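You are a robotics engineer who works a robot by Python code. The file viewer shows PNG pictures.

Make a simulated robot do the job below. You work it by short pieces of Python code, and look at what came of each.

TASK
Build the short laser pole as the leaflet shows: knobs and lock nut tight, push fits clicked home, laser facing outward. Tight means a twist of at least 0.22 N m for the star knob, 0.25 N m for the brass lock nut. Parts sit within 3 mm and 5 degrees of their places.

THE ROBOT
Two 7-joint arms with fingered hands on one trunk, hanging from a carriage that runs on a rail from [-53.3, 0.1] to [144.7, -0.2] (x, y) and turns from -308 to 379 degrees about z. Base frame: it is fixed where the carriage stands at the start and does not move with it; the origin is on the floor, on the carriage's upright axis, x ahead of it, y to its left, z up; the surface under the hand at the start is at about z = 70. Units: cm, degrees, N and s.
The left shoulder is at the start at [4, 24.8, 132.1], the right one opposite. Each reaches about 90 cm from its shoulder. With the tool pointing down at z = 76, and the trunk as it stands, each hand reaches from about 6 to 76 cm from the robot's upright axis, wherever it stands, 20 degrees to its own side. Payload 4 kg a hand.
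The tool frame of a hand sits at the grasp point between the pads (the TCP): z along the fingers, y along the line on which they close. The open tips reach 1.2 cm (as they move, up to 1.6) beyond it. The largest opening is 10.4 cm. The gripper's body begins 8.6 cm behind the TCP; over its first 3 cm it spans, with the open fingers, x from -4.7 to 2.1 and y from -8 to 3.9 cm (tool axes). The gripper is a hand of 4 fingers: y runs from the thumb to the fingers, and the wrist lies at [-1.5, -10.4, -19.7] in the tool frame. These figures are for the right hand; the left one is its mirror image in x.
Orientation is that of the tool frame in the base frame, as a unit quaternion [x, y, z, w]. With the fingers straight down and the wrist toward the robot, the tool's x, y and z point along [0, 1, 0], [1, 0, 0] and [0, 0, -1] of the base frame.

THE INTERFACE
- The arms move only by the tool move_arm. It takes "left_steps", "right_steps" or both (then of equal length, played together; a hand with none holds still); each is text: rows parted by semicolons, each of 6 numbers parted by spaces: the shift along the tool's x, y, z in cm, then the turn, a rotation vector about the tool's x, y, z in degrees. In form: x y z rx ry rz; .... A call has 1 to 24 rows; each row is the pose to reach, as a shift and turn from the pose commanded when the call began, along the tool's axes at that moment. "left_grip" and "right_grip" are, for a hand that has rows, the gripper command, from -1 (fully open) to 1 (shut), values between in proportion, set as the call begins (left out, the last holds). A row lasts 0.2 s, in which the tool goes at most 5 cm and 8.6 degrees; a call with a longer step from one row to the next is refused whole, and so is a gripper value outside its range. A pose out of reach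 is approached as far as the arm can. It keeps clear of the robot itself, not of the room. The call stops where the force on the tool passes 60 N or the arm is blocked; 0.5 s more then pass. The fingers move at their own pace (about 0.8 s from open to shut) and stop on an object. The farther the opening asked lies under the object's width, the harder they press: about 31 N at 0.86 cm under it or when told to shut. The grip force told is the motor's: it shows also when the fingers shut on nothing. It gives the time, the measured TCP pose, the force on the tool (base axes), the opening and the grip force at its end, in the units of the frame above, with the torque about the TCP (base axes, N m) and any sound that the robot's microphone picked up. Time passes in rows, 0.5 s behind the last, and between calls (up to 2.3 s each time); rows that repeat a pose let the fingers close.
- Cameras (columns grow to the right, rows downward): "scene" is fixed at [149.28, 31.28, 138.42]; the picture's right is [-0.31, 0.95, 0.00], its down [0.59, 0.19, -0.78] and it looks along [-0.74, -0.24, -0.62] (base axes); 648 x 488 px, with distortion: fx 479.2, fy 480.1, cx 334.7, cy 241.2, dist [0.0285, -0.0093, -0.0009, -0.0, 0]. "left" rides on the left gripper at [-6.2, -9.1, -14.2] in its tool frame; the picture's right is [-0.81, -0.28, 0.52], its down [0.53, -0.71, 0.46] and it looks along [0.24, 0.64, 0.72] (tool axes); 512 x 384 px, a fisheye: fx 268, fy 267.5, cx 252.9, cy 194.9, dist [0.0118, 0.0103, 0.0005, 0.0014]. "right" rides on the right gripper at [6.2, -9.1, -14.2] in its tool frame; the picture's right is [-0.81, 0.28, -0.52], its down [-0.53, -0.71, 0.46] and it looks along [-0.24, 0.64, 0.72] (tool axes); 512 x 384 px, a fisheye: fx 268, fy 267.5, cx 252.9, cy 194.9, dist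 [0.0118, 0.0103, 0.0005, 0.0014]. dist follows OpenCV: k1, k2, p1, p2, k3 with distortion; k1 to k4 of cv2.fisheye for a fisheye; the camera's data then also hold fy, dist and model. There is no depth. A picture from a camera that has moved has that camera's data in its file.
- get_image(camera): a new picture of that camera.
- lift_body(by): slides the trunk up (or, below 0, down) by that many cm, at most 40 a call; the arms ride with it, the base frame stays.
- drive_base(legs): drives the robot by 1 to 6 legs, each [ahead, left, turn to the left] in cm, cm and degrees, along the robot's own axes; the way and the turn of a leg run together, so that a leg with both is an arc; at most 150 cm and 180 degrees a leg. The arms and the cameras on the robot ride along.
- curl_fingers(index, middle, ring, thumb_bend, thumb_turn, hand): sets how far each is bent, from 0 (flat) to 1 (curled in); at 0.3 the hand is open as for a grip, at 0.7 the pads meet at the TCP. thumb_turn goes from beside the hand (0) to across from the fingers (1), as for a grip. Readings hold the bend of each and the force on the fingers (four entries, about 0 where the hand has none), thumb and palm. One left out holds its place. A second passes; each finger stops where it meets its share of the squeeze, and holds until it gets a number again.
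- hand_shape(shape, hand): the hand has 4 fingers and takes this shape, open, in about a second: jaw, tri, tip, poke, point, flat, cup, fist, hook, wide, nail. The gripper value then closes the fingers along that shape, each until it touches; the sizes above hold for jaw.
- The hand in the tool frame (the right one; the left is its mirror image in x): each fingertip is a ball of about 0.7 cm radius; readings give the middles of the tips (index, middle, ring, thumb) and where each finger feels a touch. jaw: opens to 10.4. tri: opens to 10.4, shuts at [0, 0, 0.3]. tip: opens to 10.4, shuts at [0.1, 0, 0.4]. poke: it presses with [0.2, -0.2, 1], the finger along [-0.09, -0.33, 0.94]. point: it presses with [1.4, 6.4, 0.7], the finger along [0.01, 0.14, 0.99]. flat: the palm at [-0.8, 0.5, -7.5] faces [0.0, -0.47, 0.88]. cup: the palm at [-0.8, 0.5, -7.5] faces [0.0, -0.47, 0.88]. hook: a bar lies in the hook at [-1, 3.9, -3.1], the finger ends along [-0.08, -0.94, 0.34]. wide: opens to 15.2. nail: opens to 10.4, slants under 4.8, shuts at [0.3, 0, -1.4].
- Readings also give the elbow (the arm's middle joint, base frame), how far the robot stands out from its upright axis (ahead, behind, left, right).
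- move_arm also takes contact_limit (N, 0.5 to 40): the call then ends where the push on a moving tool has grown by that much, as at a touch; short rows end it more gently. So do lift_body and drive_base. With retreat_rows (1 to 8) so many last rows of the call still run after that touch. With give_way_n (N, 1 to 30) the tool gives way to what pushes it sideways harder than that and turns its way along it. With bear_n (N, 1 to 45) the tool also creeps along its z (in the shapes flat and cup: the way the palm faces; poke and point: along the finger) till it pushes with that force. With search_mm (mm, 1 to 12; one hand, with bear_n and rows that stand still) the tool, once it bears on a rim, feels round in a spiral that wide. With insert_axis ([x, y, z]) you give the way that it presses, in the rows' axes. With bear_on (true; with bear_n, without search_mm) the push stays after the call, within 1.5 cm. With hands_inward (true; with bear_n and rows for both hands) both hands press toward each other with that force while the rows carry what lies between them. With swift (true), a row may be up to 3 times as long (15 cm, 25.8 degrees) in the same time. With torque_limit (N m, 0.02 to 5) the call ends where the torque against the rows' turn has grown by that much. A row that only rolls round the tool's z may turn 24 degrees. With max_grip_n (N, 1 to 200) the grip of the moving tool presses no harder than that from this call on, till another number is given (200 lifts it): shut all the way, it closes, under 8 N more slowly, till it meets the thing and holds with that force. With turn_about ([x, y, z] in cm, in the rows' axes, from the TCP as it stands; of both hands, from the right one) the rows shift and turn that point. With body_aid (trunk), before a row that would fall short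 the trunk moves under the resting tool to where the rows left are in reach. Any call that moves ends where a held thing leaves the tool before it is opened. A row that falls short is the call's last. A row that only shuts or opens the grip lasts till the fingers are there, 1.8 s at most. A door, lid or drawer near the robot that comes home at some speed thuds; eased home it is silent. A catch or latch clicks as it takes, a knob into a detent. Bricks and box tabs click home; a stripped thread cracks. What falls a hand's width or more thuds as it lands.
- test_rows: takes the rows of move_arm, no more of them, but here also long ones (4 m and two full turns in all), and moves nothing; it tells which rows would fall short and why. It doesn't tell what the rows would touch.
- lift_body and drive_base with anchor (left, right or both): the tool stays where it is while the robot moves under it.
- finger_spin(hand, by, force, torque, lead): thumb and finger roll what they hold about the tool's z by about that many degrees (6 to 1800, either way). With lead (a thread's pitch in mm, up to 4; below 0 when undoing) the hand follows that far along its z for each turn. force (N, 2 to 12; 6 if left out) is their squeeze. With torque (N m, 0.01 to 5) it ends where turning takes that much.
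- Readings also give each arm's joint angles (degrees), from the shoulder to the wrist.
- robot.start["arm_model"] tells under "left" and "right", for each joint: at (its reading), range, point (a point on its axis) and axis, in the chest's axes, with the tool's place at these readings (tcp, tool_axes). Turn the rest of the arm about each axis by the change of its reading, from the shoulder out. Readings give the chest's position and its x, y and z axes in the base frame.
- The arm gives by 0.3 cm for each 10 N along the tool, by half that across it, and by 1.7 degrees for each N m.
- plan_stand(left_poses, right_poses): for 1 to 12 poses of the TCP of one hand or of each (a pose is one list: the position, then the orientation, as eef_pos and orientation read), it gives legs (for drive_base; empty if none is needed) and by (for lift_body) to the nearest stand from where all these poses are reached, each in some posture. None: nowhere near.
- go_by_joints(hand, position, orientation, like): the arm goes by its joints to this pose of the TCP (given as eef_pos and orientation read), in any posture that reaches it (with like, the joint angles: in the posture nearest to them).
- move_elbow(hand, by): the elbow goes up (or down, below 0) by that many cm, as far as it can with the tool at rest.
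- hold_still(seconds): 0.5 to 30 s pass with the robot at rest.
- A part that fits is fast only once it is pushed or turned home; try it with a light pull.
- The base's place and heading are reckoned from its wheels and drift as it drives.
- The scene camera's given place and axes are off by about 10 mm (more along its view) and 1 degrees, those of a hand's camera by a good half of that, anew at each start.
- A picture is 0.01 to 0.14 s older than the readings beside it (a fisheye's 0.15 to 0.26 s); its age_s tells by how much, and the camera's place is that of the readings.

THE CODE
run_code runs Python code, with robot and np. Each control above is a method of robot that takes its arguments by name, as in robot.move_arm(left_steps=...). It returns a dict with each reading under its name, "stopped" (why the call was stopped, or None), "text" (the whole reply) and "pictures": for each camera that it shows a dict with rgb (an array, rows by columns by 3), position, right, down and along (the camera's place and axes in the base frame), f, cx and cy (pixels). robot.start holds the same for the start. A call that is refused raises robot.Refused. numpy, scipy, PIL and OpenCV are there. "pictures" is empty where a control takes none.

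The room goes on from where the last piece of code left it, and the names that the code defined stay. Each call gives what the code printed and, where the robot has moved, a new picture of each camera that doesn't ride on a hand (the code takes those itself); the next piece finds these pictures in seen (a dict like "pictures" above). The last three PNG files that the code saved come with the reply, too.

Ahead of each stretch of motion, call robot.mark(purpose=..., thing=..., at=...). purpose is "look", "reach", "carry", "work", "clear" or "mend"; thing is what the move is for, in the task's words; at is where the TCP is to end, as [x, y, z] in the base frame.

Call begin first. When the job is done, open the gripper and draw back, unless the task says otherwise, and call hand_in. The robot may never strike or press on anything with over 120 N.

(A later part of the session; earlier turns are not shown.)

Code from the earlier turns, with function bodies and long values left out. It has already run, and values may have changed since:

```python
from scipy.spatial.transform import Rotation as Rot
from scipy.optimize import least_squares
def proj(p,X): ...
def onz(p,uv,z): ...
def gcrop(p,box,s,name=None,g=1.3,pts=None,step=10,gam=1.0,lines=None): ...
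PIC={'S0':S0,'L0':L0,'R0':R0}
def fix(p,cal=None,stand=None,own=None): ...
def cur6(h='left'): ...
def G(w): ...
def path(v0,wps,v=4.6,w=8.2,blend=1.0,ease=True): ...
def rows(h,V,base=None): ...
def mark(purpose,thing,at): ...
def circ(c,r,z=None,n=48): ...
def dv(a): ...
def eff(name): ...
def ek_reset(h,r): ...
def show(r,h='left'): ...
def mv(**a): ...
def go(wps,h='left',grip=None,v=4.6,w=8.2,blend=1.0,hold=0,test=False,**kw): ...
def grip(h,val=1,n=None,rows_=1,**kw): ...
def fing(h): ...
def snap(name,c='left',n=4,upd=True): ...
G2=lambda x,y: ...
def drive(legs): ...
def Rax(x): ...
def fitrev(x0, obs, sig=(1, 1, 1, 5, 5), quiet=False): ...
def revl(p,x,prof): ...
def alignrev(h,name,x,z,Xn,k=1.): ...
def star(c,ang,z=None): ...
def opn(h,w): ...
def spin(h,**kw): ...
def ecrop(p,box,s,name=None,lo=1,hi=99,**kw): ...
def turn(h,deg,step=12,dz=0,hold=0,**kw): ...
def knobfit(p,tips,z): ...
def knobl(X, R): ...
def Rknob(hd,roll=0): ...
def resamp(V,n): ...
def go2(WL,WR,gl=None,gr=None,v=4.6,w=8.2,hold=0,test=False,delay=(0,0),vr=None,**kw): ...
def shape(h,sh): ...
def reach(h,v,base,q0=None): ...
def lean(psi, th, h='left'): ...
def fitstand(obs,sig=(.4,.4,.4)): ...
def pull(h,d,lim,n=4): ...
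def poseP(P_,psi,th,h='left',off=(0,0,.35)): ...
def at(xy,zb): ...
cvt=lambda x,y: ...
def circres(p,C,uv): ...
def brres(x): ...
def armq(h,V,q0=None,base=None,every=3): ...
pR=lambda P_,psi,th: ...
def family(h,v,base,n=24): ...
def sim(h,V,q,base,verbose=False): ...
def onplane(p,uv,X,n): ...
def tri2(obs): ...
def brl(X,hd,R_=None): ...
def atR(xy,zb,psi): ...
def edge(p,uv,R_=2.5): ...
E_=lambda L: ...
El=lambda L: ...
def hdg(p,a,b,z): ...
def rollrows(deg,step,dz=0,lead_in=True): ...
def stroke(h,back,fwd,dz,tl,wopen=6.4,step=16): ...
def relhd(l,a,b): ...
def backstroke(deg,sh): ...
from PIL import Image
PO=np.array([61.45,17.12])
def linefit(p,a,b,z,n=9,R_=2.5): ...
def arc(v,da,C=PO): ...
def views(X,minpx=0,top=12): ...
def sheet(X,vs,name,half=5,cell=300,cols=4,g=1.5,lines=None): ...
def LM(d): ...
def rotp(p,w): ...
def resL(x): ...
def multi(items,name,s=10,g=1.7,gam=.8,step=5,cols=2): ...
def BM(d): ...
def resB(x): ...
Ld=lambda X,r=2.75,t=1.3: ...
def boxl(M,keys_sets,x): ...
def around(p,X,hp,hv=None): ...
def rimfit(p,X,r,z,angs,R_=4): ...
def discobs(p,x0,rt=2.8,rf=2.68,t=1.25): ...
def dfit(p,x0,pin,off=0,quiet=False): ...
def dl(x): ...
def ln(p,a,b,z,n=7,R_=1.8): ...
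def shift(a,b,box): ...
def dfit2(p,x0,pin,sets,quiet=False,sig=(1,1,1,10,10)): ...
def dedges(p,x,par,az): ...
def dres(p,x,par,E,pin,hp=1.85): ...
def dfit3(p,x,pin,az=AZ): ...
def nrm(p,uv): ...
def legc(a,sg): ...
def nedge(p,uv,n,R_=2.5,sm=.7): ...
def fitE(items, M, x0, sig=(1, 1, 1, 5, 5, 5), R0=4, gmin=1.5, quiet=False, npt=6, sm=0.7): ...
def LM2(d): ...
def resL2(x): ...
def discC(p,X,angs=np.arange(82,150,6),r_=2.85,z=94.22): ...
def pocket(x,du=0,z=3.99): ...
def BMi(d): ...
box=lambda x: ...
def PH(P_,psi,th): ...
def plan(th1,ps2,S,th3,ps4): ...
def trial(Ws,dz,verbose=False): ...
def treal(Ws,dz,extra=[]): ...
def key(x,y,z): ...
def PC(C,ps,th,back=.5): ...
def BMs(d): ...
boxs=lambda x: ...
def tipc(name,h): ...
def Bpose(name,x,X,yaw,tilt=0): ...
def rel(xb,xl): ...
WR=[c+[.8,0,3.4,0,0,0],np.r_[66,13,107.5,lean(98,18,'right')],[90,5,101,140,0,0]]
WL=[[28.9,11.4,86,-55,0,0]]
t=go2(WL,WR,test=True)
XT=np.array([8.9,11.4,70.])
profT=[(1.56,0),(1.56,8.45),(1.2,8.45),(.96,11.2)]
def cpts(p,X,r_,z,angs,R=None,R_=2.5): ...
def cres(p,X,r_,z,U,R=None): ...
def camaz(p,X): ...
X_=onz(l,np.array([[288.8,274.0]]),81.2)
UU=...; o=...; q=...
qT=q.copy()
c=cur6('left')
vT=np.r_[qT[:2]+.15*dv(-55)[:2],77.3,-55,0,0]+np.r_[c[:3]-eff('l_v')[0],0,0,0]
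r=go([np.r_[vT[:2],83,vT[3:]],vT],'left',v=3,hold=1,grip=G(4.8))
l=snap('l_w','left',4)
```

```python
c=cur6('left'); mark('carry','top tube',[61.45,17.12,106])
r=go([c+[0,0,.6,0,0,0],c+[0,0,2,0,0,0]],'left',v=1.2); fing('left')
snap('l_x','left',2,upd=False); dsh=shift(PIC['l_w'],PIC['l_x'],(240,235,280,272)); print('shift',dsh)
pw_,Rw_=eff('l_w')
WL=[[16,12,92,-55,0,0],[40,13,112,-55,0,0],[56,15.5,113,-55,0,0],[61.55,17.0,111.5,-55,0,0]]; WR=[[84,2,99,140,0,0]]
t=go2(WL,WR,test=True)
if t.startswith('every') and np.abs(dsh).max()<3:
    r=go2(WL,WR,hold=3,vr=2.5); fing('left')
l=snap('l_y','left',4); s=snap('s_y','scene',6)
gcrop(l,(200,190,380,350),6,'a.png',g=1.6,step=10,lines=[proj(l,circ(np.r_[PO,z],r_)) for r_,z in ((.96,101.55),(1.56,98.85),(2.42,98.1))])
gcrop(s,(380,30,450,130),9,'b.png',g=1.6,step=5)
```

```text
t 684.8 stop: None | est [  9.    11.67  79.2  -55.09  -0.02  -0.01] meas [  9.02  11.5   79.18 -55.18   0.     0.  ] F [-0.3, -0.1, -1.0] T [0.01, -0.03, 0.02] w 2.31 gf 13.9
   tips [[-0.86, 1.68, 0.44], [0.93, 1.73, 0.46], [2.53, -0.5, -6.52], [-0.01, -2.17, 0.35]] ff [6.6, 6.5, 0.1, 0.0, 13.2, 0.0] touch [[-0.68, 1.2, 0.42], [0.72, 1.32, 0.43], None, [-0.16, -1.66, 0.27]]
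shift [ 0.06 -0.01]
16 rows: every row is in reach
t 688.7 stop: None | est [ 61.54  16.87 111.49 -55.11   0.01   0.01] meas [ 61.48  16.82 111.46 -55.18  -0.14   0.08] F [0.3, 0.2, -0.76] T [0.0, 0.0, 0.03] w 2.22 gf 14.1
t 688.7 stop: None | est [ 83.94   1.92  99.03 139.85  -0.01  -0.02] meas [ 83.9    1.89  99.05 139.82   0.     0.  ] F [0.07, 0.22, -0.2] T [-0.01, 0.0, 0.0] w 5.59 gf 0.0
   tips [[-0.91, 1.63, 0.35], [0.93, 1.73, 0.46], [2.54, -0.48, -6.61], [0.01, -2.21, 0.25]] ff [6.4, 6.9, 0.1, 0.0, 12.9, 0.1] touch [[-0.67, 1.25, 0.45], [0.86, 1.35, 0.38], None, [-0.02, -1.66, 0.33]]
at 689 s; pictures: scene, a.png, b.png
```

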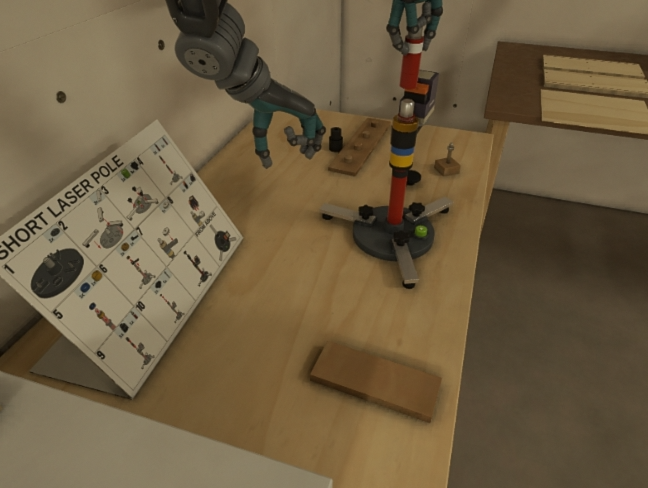

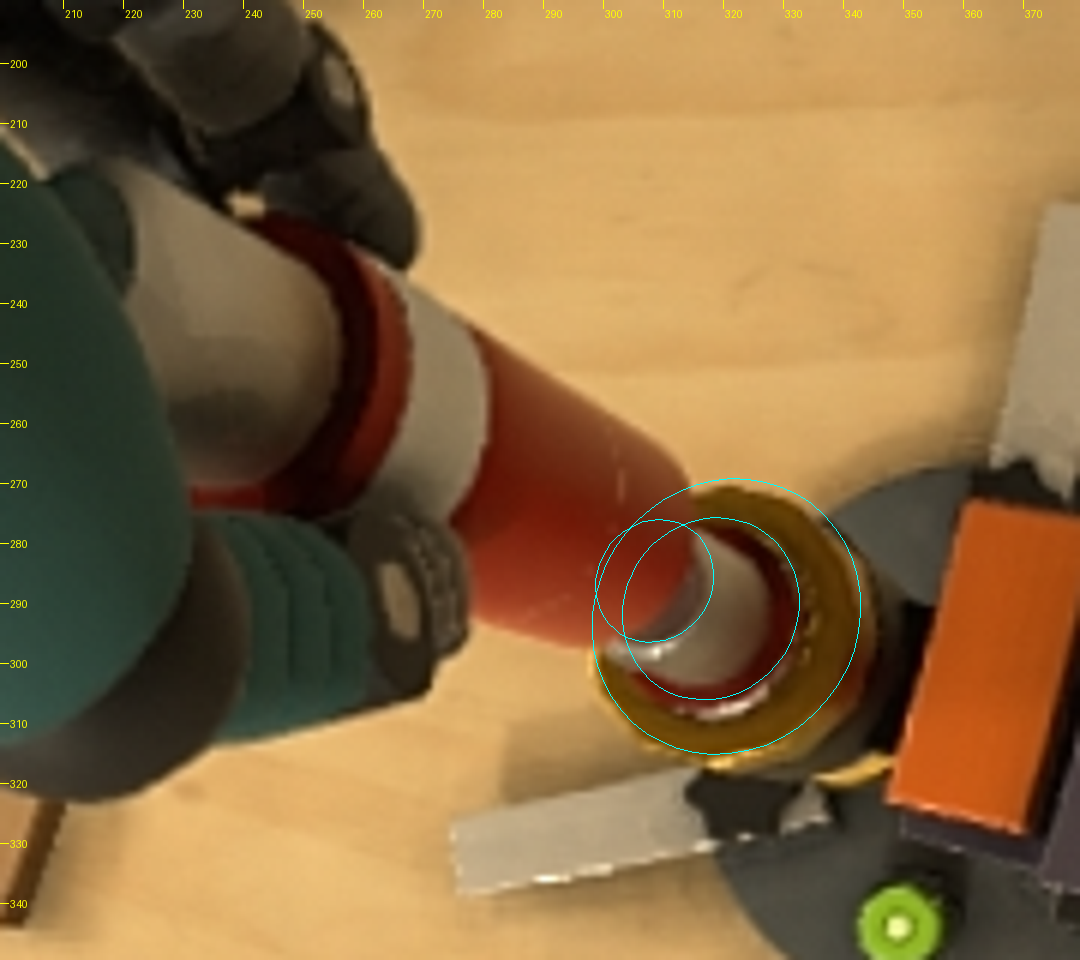

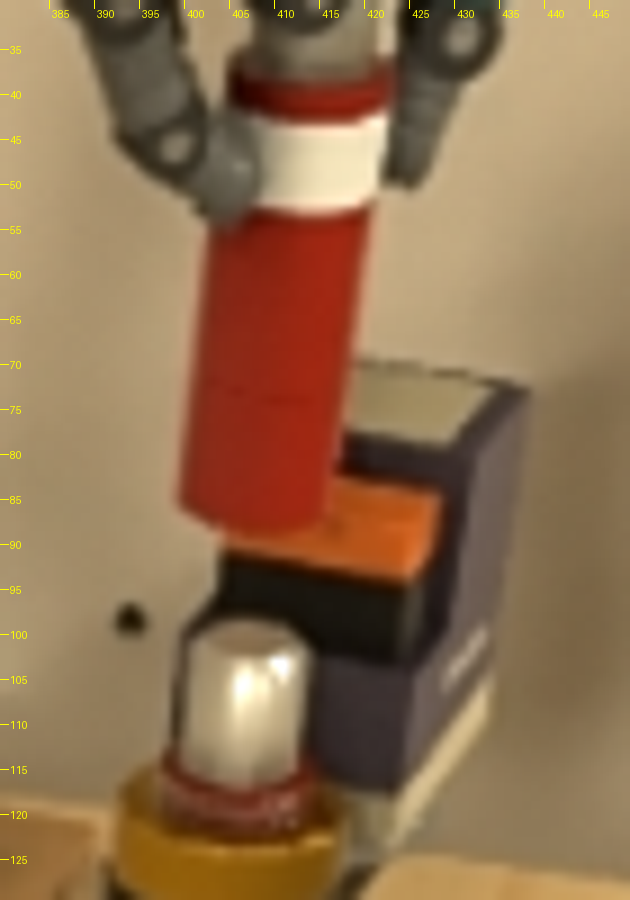

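```python
import inspect
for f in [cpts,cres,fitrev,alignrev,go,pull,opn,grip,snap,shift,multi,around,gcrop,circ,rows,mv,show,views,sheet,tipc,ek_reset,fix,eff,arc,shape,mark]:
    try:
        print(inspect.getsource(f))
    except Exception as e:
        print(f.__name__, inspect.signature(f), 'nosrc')
```

```text
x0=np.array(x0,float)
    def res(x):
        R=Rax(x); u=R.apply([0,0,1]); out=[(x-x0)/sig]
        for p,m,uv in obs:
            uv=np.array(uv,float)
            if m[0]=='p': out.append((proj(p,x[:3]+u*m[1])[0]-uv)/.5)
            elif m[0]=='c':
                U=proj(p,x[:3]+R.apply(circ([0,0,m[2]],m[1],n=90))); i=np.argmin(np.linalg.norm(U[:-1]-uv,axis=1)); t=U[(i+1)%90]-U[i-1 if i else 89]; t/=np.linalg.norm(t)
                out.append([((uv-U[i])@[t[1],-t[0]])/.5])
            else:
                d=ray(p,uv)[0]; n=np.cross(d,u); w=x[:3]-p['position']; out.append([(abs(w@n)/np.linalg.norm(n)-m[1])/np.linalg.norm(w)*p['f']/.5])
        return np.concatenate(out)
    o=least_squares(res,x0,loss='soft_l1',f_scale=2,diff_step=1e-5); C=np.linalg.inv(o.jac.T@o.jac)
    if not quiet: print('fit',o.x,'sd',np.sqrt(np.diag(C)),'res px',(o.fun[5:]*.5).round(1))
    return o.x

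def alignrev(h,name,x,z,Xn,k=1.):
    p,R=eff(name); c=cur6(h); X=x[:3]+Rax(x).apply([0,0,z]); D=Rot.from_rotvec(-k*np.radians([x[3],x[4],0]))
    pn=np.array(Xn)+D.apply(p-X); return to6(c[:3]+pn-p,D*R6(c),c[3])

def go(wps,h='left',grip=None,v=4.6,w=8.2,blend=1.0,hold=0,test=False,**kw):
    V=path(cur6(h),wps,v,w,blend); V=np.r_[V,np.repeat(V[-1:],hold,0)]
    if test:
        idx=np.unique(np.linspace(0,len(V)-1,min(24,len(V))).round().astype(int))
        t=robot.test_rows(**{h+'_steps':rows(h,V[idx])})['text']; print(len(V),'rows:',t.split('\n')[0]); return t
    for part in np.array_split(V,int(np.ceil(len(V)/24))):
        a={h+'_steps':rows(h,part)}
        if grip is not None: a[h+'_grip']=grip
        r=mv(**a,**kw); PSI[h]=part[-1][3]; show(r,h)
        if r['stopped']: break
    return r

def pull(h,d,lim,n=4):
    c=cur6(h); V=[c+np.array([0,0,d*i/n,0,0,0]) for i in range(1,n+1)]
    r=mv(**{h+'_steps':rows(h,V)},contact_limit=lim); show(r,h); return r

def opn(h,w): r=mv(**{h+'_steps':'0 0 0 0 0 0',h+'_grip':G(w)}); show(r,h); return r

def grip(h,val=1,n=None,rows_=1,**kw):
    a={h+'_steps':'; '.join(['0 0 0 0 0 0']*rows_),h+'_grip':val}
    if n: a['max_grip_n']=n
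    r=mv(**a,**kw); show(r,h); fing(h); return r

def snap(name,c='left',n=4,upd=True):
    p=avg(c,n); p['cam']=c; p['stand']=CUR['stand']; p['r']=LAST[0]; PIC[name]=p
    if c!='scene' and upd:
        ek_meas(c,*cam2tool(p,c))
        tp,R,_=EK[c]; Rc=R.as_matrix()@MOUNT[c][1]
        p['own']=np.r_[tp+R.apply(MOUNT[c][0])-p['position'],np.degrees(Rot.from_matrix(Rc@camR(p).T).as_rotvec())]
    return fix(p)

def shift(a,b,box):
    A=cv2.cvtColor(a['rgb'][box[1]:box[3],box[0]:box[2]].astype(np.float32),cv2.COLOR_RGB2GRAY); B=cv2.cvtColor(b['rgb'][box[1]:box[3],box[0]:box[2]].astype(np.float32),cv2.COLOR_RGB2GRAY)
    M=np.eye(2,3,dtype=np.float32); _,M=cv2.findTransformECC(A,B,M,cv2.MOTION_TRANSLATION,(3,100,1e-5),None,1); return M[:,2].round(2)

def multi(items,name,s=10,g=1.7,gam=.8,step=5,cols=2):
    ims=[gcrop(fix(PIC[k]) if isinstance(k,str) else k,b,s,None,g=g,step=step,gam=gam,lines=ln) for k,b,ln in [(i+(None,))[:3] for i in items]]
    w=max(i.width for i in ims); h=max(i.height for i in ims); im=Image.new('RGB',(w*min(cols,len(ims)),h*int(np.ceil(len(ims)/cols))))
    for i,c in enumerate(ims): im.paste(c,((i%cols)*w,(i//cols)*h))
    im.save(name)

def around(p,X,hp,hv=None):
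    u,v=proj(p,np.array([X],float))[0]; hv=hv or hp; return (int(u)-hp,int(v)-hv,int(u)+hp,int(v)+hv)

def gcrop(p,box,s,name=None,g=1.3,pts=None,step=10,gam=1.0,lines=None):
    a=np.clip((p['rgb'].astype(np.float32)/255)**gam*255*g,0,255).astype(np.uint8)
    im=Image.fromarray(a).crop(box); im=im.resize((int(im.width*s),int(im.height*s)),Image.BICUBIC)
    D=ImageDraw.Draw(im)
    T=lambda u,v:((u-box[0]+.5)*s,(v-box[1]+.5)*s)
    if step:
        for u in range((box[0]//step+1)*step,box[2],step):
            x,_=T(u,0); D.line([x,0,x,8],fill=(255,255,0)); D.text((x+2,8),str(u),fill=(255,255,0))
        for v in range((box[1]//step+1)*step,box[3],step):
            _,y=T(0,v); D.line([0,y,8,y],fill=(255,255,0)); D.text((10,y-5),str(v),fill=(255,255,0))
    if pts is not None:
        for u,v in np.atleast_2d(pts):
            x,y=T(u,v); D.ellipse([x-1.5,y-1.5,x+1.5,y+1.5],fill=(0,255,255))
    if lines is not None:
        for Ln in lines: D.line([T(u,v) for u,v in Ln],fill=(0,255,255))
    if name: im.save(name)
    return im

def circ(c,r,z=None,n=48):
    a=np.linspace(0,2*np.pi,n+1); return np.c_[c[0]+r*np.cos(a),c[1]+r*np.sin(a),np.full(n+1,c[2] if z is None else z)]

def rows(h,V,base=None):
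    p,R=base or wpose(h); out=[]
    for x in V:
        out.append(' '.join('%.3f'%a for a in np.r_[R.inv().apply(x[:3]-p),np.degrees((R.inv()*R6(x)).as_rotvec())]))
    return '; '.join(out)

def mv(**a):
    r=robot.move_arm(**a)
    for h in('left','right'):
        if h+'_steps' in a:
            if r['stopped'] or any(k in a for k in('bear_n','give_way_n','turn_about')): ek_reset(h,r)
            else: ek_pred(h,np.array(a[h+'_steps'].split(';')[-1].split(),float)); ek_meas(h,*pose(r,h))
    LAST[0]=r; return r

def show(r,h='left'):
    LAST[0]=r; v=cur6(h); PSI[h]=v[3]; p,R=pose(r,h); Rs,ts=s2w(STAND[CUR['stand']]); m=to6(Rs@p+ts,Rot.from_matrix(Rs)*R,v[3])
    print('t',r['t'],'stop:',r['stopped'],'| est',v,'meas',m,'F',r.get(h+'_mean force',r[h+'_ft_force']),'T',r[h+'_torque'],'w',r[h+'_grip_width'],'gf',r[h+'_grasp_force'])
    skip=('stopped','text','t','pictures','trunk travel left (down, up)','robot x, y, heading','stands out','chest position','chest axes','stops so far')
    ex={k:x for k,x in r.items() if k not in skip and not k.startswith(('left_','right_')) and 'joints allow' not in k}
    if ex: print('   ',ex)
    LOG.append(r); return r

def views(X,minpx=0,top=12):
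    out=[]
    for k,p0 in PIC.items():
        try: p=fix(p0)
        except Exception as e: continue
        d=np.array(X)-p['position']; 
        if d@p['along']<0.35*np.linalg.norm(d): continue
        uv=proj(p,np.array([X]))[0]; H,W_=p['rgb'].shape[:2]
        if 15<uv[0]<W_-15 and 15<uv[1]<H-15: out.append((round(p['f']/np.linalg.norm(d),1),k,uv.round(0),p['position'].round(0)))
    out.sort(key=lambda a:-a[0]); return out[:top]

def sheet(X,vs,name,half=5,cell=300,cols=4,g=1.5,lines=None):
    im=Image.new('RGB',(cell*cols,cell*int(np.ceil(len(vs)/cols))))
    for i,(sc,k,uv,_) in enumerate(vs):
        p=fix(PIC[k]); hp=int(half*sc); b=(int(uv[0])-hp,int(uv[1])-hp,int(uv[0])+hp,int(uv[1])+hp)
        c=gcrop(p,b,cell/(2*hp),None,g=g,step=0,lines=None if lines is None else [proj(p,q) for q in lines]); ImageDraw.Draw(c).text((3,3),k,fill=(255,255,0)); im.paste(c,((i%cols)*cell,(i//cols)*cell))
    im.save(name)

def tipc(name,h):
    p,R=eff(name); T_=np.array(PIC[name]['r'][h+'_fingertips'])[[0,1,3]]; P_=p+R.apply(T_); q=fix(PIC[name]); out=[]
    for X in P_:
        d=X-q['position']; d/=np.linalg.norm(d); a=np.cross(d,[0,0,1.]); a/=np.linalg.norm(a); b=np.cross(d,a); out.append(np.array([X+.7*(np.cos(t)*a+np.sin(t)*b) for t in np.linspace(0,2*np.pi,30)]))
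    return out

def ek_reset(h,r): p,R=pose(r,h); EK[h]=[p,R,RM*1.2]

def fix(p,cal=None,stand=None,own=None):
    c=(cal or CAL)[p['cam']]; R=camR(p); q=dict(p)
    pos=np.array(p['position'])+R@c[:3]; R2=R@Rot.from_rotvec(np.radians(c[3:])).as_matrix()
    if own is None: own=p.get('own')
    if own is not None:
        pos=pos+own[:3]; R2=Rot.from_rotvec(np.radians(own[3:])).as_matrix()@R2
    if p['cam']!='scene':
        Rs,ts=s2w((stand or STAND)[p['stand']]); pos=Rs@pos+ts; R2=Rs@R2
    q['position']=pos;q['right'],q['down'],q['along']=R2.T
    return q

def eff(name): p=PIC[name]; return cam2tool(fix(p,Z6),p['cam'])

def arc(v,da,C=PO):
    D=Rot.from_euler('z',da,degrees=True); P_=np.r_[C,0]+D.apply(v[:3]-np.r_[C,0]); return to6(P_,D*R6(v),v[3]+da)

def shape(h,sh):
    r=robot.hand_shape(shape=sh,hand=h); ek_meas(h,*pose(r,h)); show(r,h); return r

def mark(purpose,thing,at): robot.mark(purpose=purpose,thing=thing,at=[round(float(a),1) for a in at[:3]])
at 689 s; pictures: none, as the robot has not moved
```

```python
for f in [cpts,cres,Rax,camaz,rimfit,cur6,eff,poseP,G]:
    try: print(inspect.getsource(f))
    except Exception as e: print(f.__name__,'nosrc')
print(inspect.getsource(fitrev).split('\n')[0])
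print(cur6('left'), eff('l_y')[0], eff('l_w')[0], qT, PO)
l=fix(PIC['l_y'])
X=np.r_[PO,103.]
b=around(l,X,50,60)
multi([('l_y',b),('l_y',b,[proj(l,circ([*PO,101.55],0.91)),proj(l,circ([*PO,98.85],1.5))])],'a.png',s=6,g=1.6)
Image.fromarray(PIC['l_y']['rgb']).resize((1024,768),Image.BICUBIC).save('b.png')
s=fix(PIC['s_y']); multi([('s_y',around(s,np.r_[PO,106.],50,65))],'c.png',s=7,g=1.3)
```

```text
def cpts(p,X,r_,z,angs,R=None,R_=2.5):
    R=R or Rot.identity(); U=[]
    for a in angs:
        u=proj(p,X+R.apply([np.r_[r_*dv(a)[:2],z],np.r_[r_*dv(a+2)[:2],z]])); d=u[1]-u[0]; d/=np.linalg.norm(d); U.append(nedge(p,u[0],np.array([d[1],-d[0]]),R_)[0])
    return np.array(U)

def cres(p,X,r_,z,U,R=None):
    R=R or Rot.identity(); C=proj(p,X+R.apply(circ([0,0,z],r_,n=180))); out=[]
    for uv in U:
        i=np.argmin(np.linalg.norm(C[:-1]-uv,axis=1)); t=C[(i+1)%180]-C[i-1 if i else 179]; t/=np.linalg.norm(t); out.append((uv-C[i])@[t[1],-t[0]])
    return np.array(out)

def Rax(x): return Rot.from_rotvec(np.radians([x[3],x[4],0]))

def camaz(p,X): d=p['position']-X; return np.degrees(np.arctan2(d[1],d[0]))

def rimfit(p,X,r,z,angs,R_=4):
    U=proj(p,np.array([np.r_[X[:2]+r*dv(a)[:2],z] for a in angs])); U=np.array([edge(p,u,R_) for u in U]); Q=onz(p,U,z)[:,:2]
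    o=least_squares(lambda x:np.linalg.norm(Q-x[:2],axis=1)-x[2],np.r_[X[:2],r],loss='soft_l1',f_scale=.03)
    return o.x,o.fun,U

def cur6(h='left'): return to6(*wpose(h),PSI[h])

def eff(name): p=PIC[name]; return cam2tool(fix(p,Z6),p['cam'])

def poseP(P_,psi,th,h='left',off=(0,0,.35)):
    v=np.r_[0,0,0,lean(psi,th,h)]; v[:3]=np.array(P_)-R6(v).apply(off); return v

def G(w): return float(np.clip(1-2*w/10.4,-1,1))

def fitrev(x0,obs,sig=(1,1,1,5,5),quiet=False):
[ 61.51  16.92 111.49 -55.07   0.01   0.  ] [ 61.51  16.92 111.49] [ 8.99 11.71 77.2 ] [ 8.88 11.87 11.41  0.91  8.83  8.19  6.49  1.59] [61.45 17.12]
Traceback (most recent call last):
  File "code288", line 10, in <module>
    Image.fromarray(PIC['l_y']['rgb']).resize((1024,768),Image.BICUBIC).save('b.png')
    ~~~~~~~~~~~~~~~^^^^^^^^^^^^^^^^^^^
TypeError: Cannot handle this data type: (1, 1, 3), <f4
at 689 s; pictures: a.png
```

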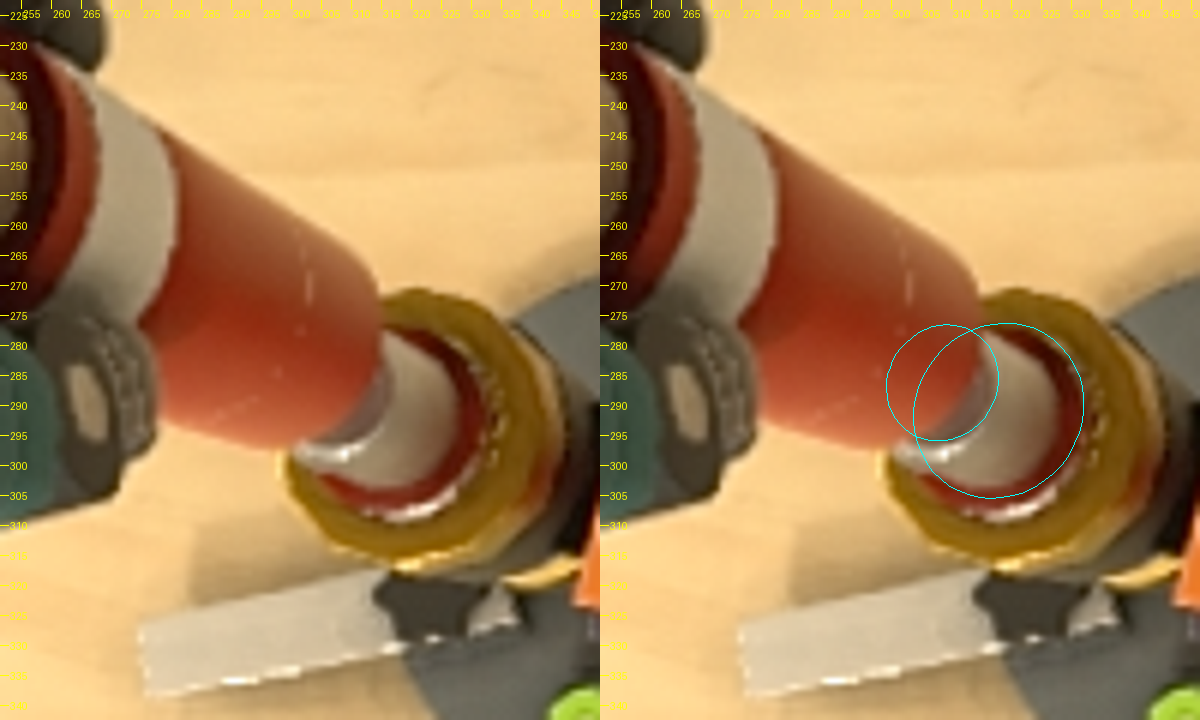

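```python
u8=lambda p:np.clip(p['rgb'],0,255).astype(np.uint8)
Image.fromarray(u8(PIC['l_y'])).resize((1024,768),Image.BICUBIC).save('b.png')
# in-hand prediction from the table reference
pw,Rw=eff('l_w'); py,Ry=eff('l_y')
X0=np.array([qT[0],qT[1],70.0]); Xp=py+Ry.apply(Rw.inv().apply(X0-pw)); print('pred bottom',Xp, (Ry*Rw.inv()).apply([0,0,1]))
L=[proj(l,circ(Xp,1.59,Xp[2]+z)) for z in (0,6.49,8.19,8.83)]+[proj(l,circ(Xp,.91,Xp[2]+11.41))]
multi([('l_y',(190,200,350,330),L)],'a.png',s=7,g=1.6)
s=fix(PIC['s_y']); L=[proj(s,circ(Xp,1.59,Xp[2]+z)) for z in (0,6.49,8.19,8.83)]+[proj(s,circ([*PO,101.55],.91))]
multi([('s_y',around(s,np.r_[PO,106.],35,55)),('s_y',around(s,np.r_[PO,106.],35,55),L)],'c.png',s=8,g=1.3)
```

```text
pred bottom [ 61.4   17.08 104.28] [ 0. -0.  1.]
at 689 s; pictures: b.png, a.png, c.png
```

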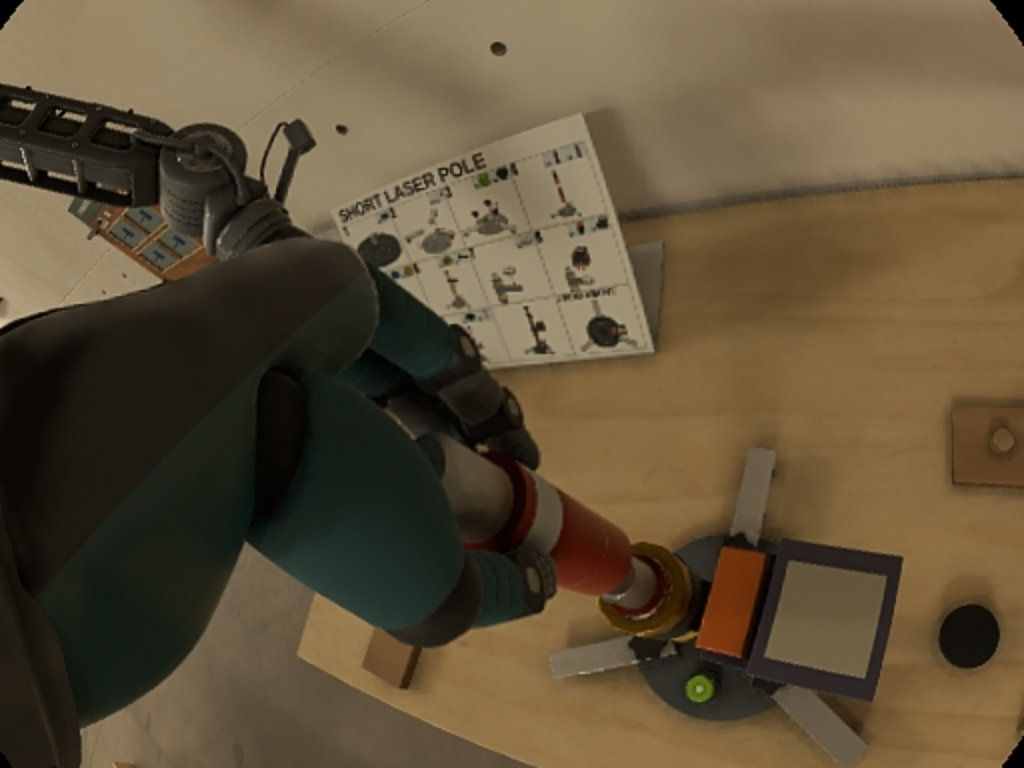

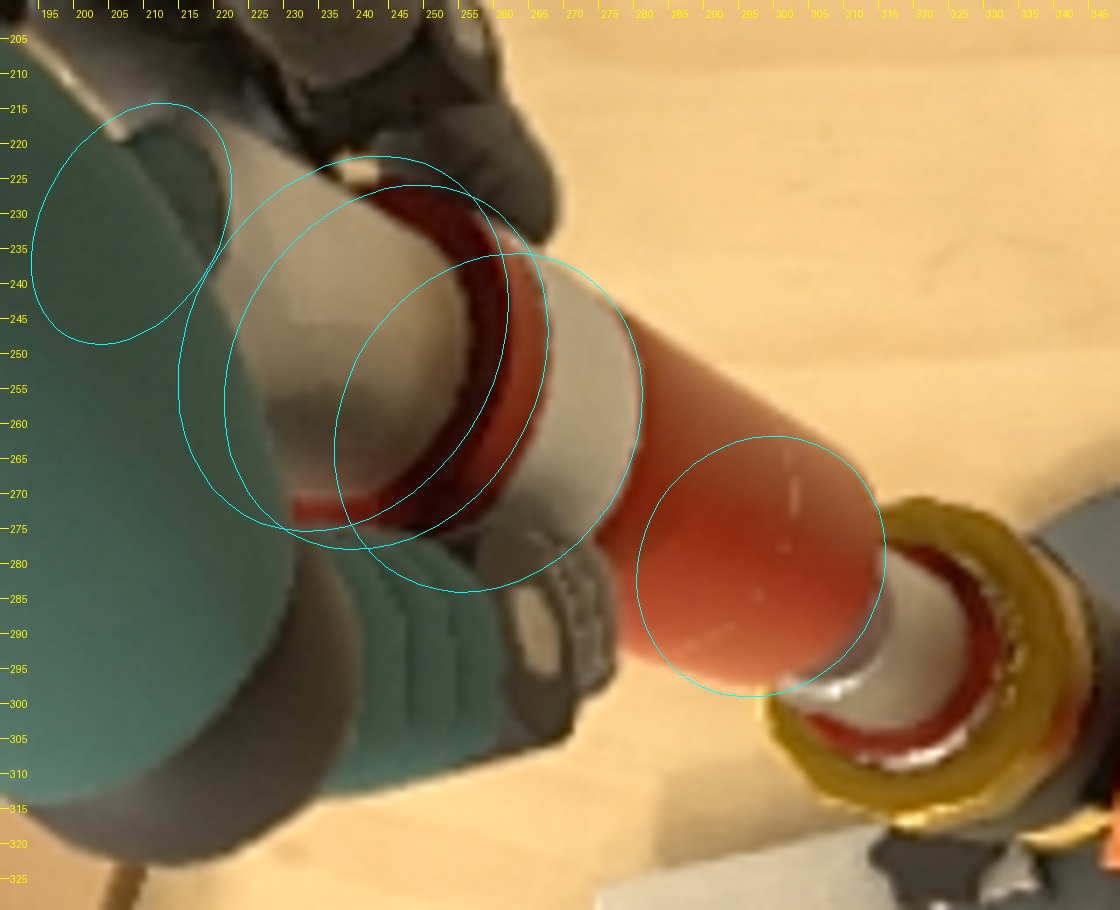

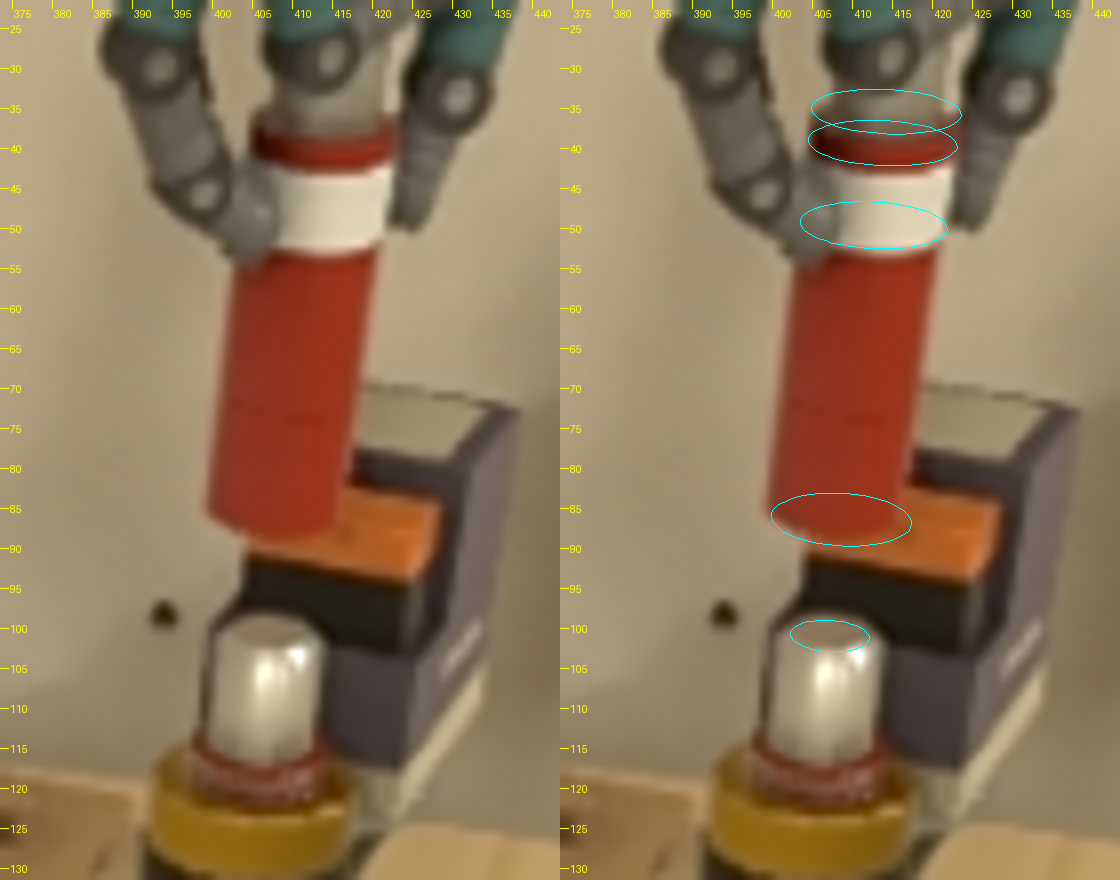

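```python
az=camaz(l,Xp); print(az)
# tube bottom
angs=np.arange(az-80,az+81,10)
Ub=cpts(l,Xp,1.52,0,angs,R_=3)
Ub1=cpts(l,Xp,1.57,6.49,np.arange(az-70,az+21,10)); Ub2=cpts(l,Xp,1.57,8.19,np.arange(az-70,az+31,10))
Xq=np.r_[PO+[0,.22],0]
Ut=cpts(l,Xq,.91,101.55,np.arange(az-20,az+61,10),R_=2); Us=cpts(l,Xq,1.25,98.85,np.arange(az-70,az+71,10),R_=2.5); Uh=cpts(l,Xq,1.55,98.85,np.arange(az-70,az+81,10),R_=2)
gcrop(l,(255,225,345,320),11,'a.png',g=1.6,gam=.8,step=5,pts=np.r_[Ub,Ub1,Ub2,Ut,Us,Uh])
for nm,U,z,X in(('bot',Ub,Xp[2],Xp),('top',Ut,101.55,Xq),('base',Us,98.85,Xq),('sh',Uh,98.85,Xq)):
    Q=onz(l,U,z)[:,:2]; o=least_squares(lambda x:np.linalg.norm(Q-x[:2],axis=1)-x[2],np.r_[X[:2],1.3],loss='soft_l1',f_scale=.03); print(nm,o.x,o.fun.round(2))
```

```text
162.35253035292675
bot [61.31 17.02  1.52] [-0.01 -0.01 -0.03  0.14 -0.01  0.21  0.23 -0.09 -0.1   0.19 -0.04  0.16 -0.04 -0.02 -0.01  0.01  0.03]
top [61.41 17.21  0.82] [ 0.02 -0.   -0.02 -0.02  0.    0.02  0.02 -0.   -0.01]
base [61.3  17.61  1.17] [-0.33  0.02 -0.02  0.02  0.02  0.    0.04  0.1  -0.29 -0.22 -0.17 -0.09  0.01  0.08  0.17]
sh [61.44 17.27  1.5 ] [-0.03  0.02  0.01  0.02  0.01 -0.02 -0.02 -0.02 -0.01  0.24  0.23 -0.   -0.01 -0.02  0.01  0.  ]
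at 689 s; pictures: a.png
```

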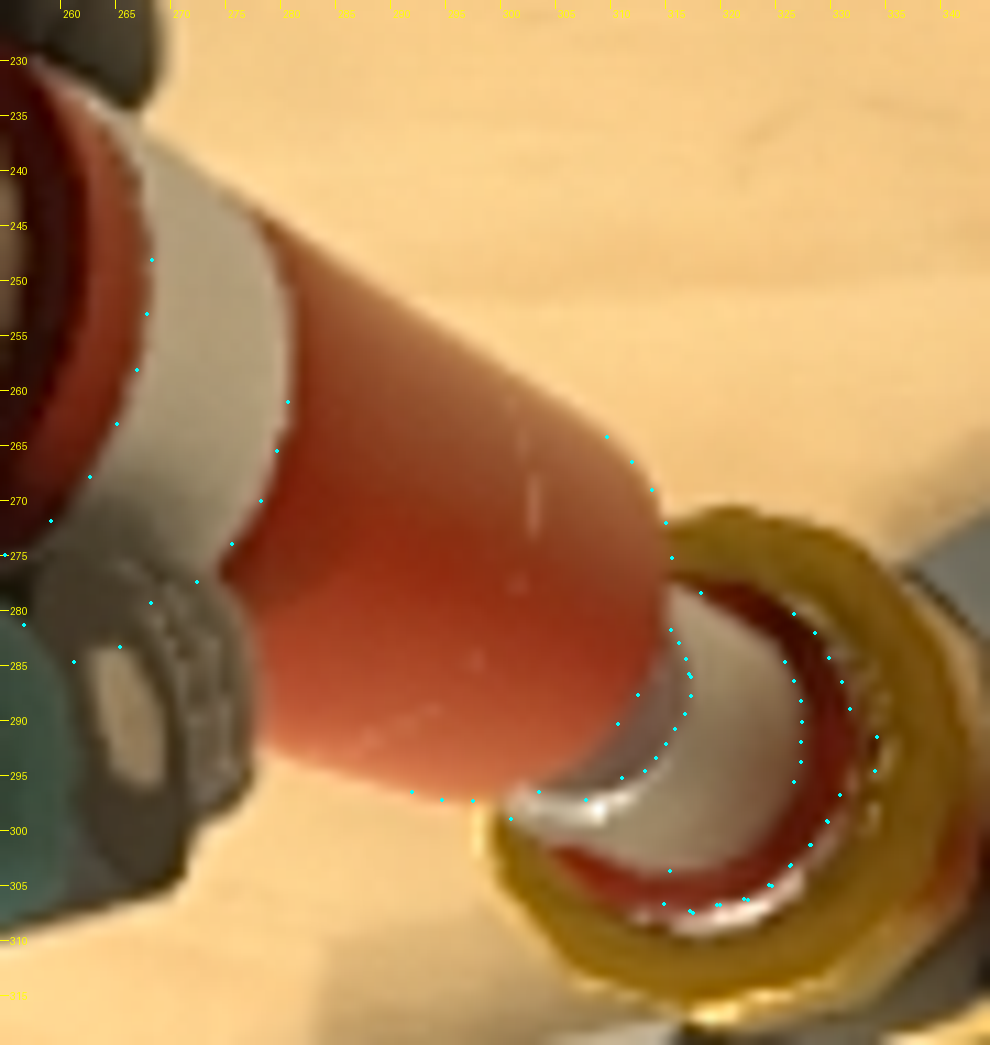

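```python
c=cur6('left'); tgt=c+np.array([.14,.22,0,0,0,0]); 
mark('carry','short top tube',[tgt[0],tgt[1],106.05])
V=[np.r_[c[:2]+(tgt-c)[:2]*min(1,i/3),z,c[3:]] for i,z in enumerate(np.linspace(c[2],105.95,13)) if i>0]
r=mv(left_steps=rows('left',V),contact_limit=4); show(r,'left'); fing('left')
l=snap('l_z'); s=snap('s_z','scene')
multi([('l_z',(200,190,350,330)),('s_z',around(s,np.r_[PO,102.],45,60))],'a.png',s=6,g=1.5)
```

```text
t 691.4 stop: None | est [ 61.68  17.12 105.98 -55.08   0.02   0.  ] meas [ 61.78  17.1  106.09 -55.07   0.07   0.14] F [-1.2, -0.3, 2.7] T [0.07, 0.07, 0.04] w 2.23 gf 14.1
   tips [[-0.91, 1.63, 0.35], [0.93, 1.73, 0.46], [2.54, -0.48, -6.61], [0.01, -2.21, 0.25]] ff [7.2, 6.6, 0.0, 0.0, 14.2, 0.0] touch [[-0.78, 1.2, 0.42], [0.74, 1.33, 0.41], None, [0.01, -1.69, 0.25]]
at 691 s; pictures: scene, a.png
```

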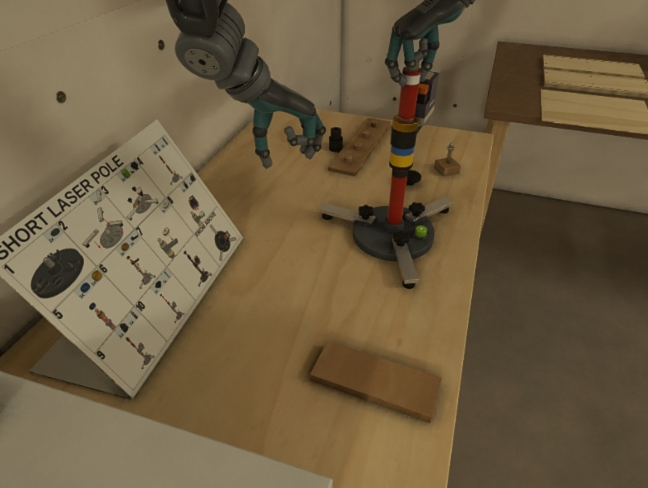

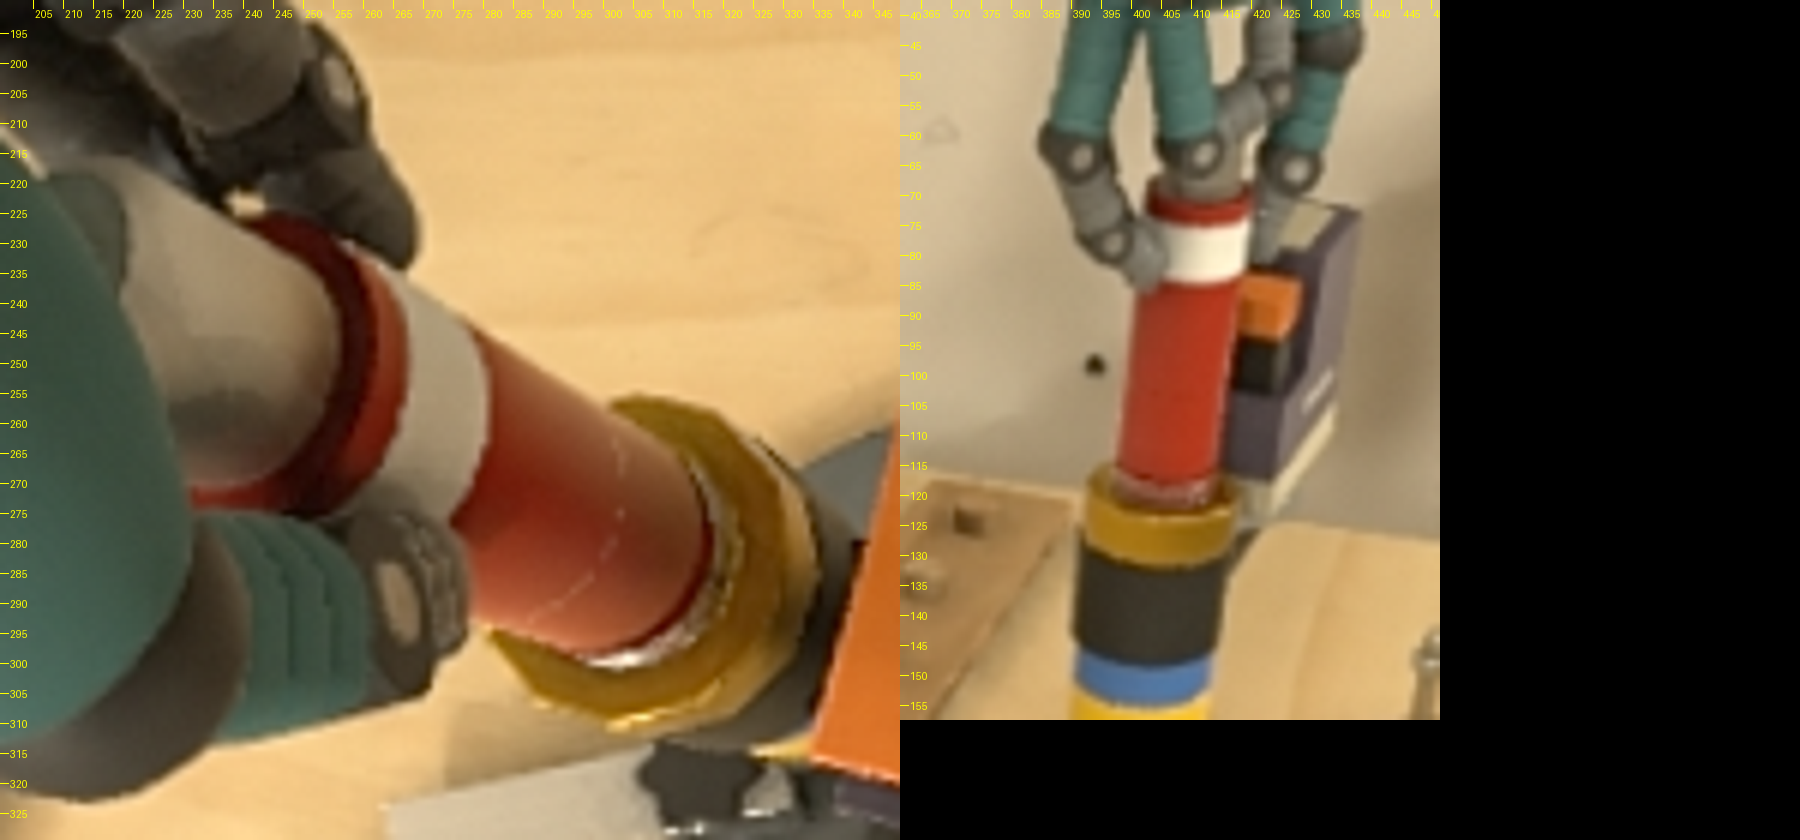

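```python
c=cur6('left'); mark('work','short top tube',[c[0],c[1],c[2]-.5])
V=[c+np.array([0,0,-d,0,0,0]) for d in (.15,.3,.45,.55)]
r=mv(left_steps=rows('left',V),contact_limit=12); show(r,'left'); fing('left')
l=snap('l_z2'); s=snap('s_z2','scene'); print(shift(PIC['l_z'],PIC['l_z2'],(245,235,285,272)))
multi([('l_z2',(200,190,350,330)),('s_z2',around(s,np.r_[PO,102.],45,60))],'a.png',s=6,g=1.5)
```

```text
t 692.5 stop: None | est [ 61.67  17.11 105.57 -55.11   0.02  -0.04] meas [ 61.67  17.12 105.91 -55.32   0.     0.  ] F [-2.1, 0.1, 9.1] T [0.06, 0.01, -0.01] w 2.34 gf 13.7
    {'heard': 'snap'}
   tips [[-0.91, 1.63, 0.35], [0.88, 1.67, 0.37], [2.54, -0.48, -6.61], [-0.12, -2.18, 0.31]] ff [8.4, 7.9, 0.1, 0.0, 15.1, 0.1] touch [[-0.75, 1.14, 0.41], [0.57, 1.27, 0.4], None, [-0.1, -1.67, 0.33]]
[ 0.49 -0.2 ]
at 692 s; pictures: scene, a.png
```

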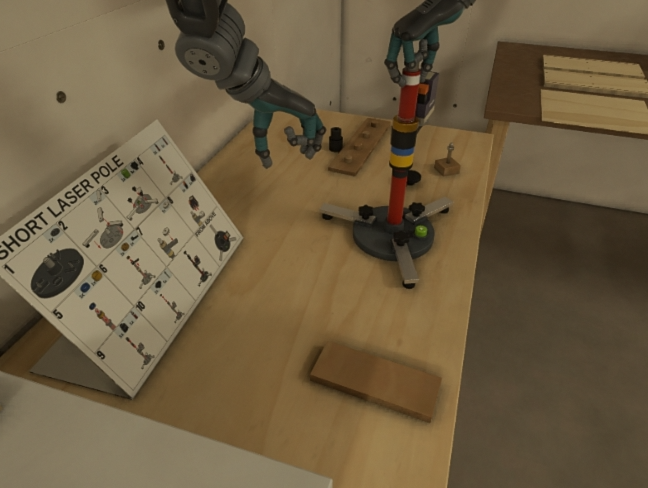

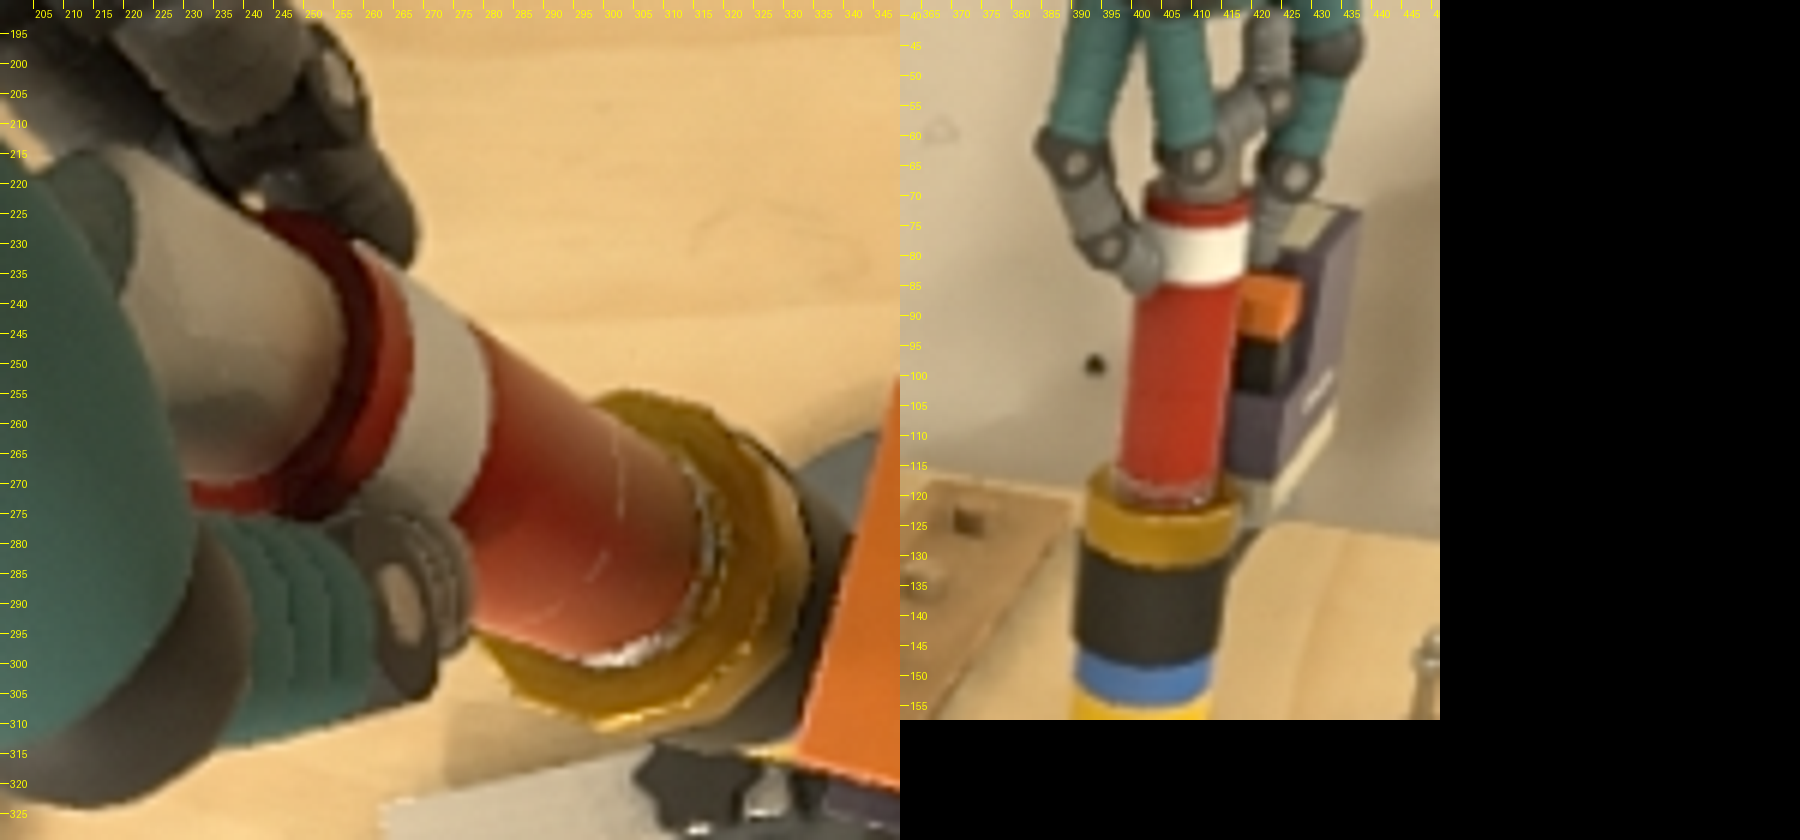

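```python
c=cur6('left'); mark('work','short top tube',[c[0],c[1],c[2]+.55])
r=pull('left',0.6,14,n=3); fing('left')
s=snap('s_z3','scene'); print(shift(PIC['s_z2'],PIC['s_z3'],(403,88,417,116)),shift(PIC['s_z2'],PIC['s_z3'],(406,70,417,90)))
for k in('L51','L52','L30','L71','L67'): print(k,PIC[k]['cam'],fix(PIC[k])['position'])
Image.open('/workdir/runs/start0/leaf.png').save('a.png')
```

```text
t 693.5 stop: None | est [ 61.66  17.13 106.18 -55.12   0.03  -0.04] meas [ 61.57  17.13 105.94 -55.32   0.08   0.14] F [-0.9, -1.2, -1.1] T [0.02, 0.01, -0.01] w 2.3 gf 13.6
   tips [[-0.91, 1.63, 0.35], [0.88, 1.67, 0.37], [2.54, -0.48, -6.61], [-0.12, -2.18, 0.31]] ff [7.9, 7.5, 0.0, 0.0, 13.5, 0.0] touch [[-0.68, 1.16, 0.46], [0.54, 1.24, 0.43], None, [-0.16, -1.73, 0.37]]
[-0.13  0.29] [-0.24 -0.22]
L51 left [ 66.12 -12.02  88.43]
L52 left [ 66.45 -12.1   85.19]
L30 left [ 81.58 -10.7   95.14]
L71 left [58.77 -7.64 99.31]
L67 left [ 41.96   5.25 102.44]
at 694 s; pictures: scene, a.png
```

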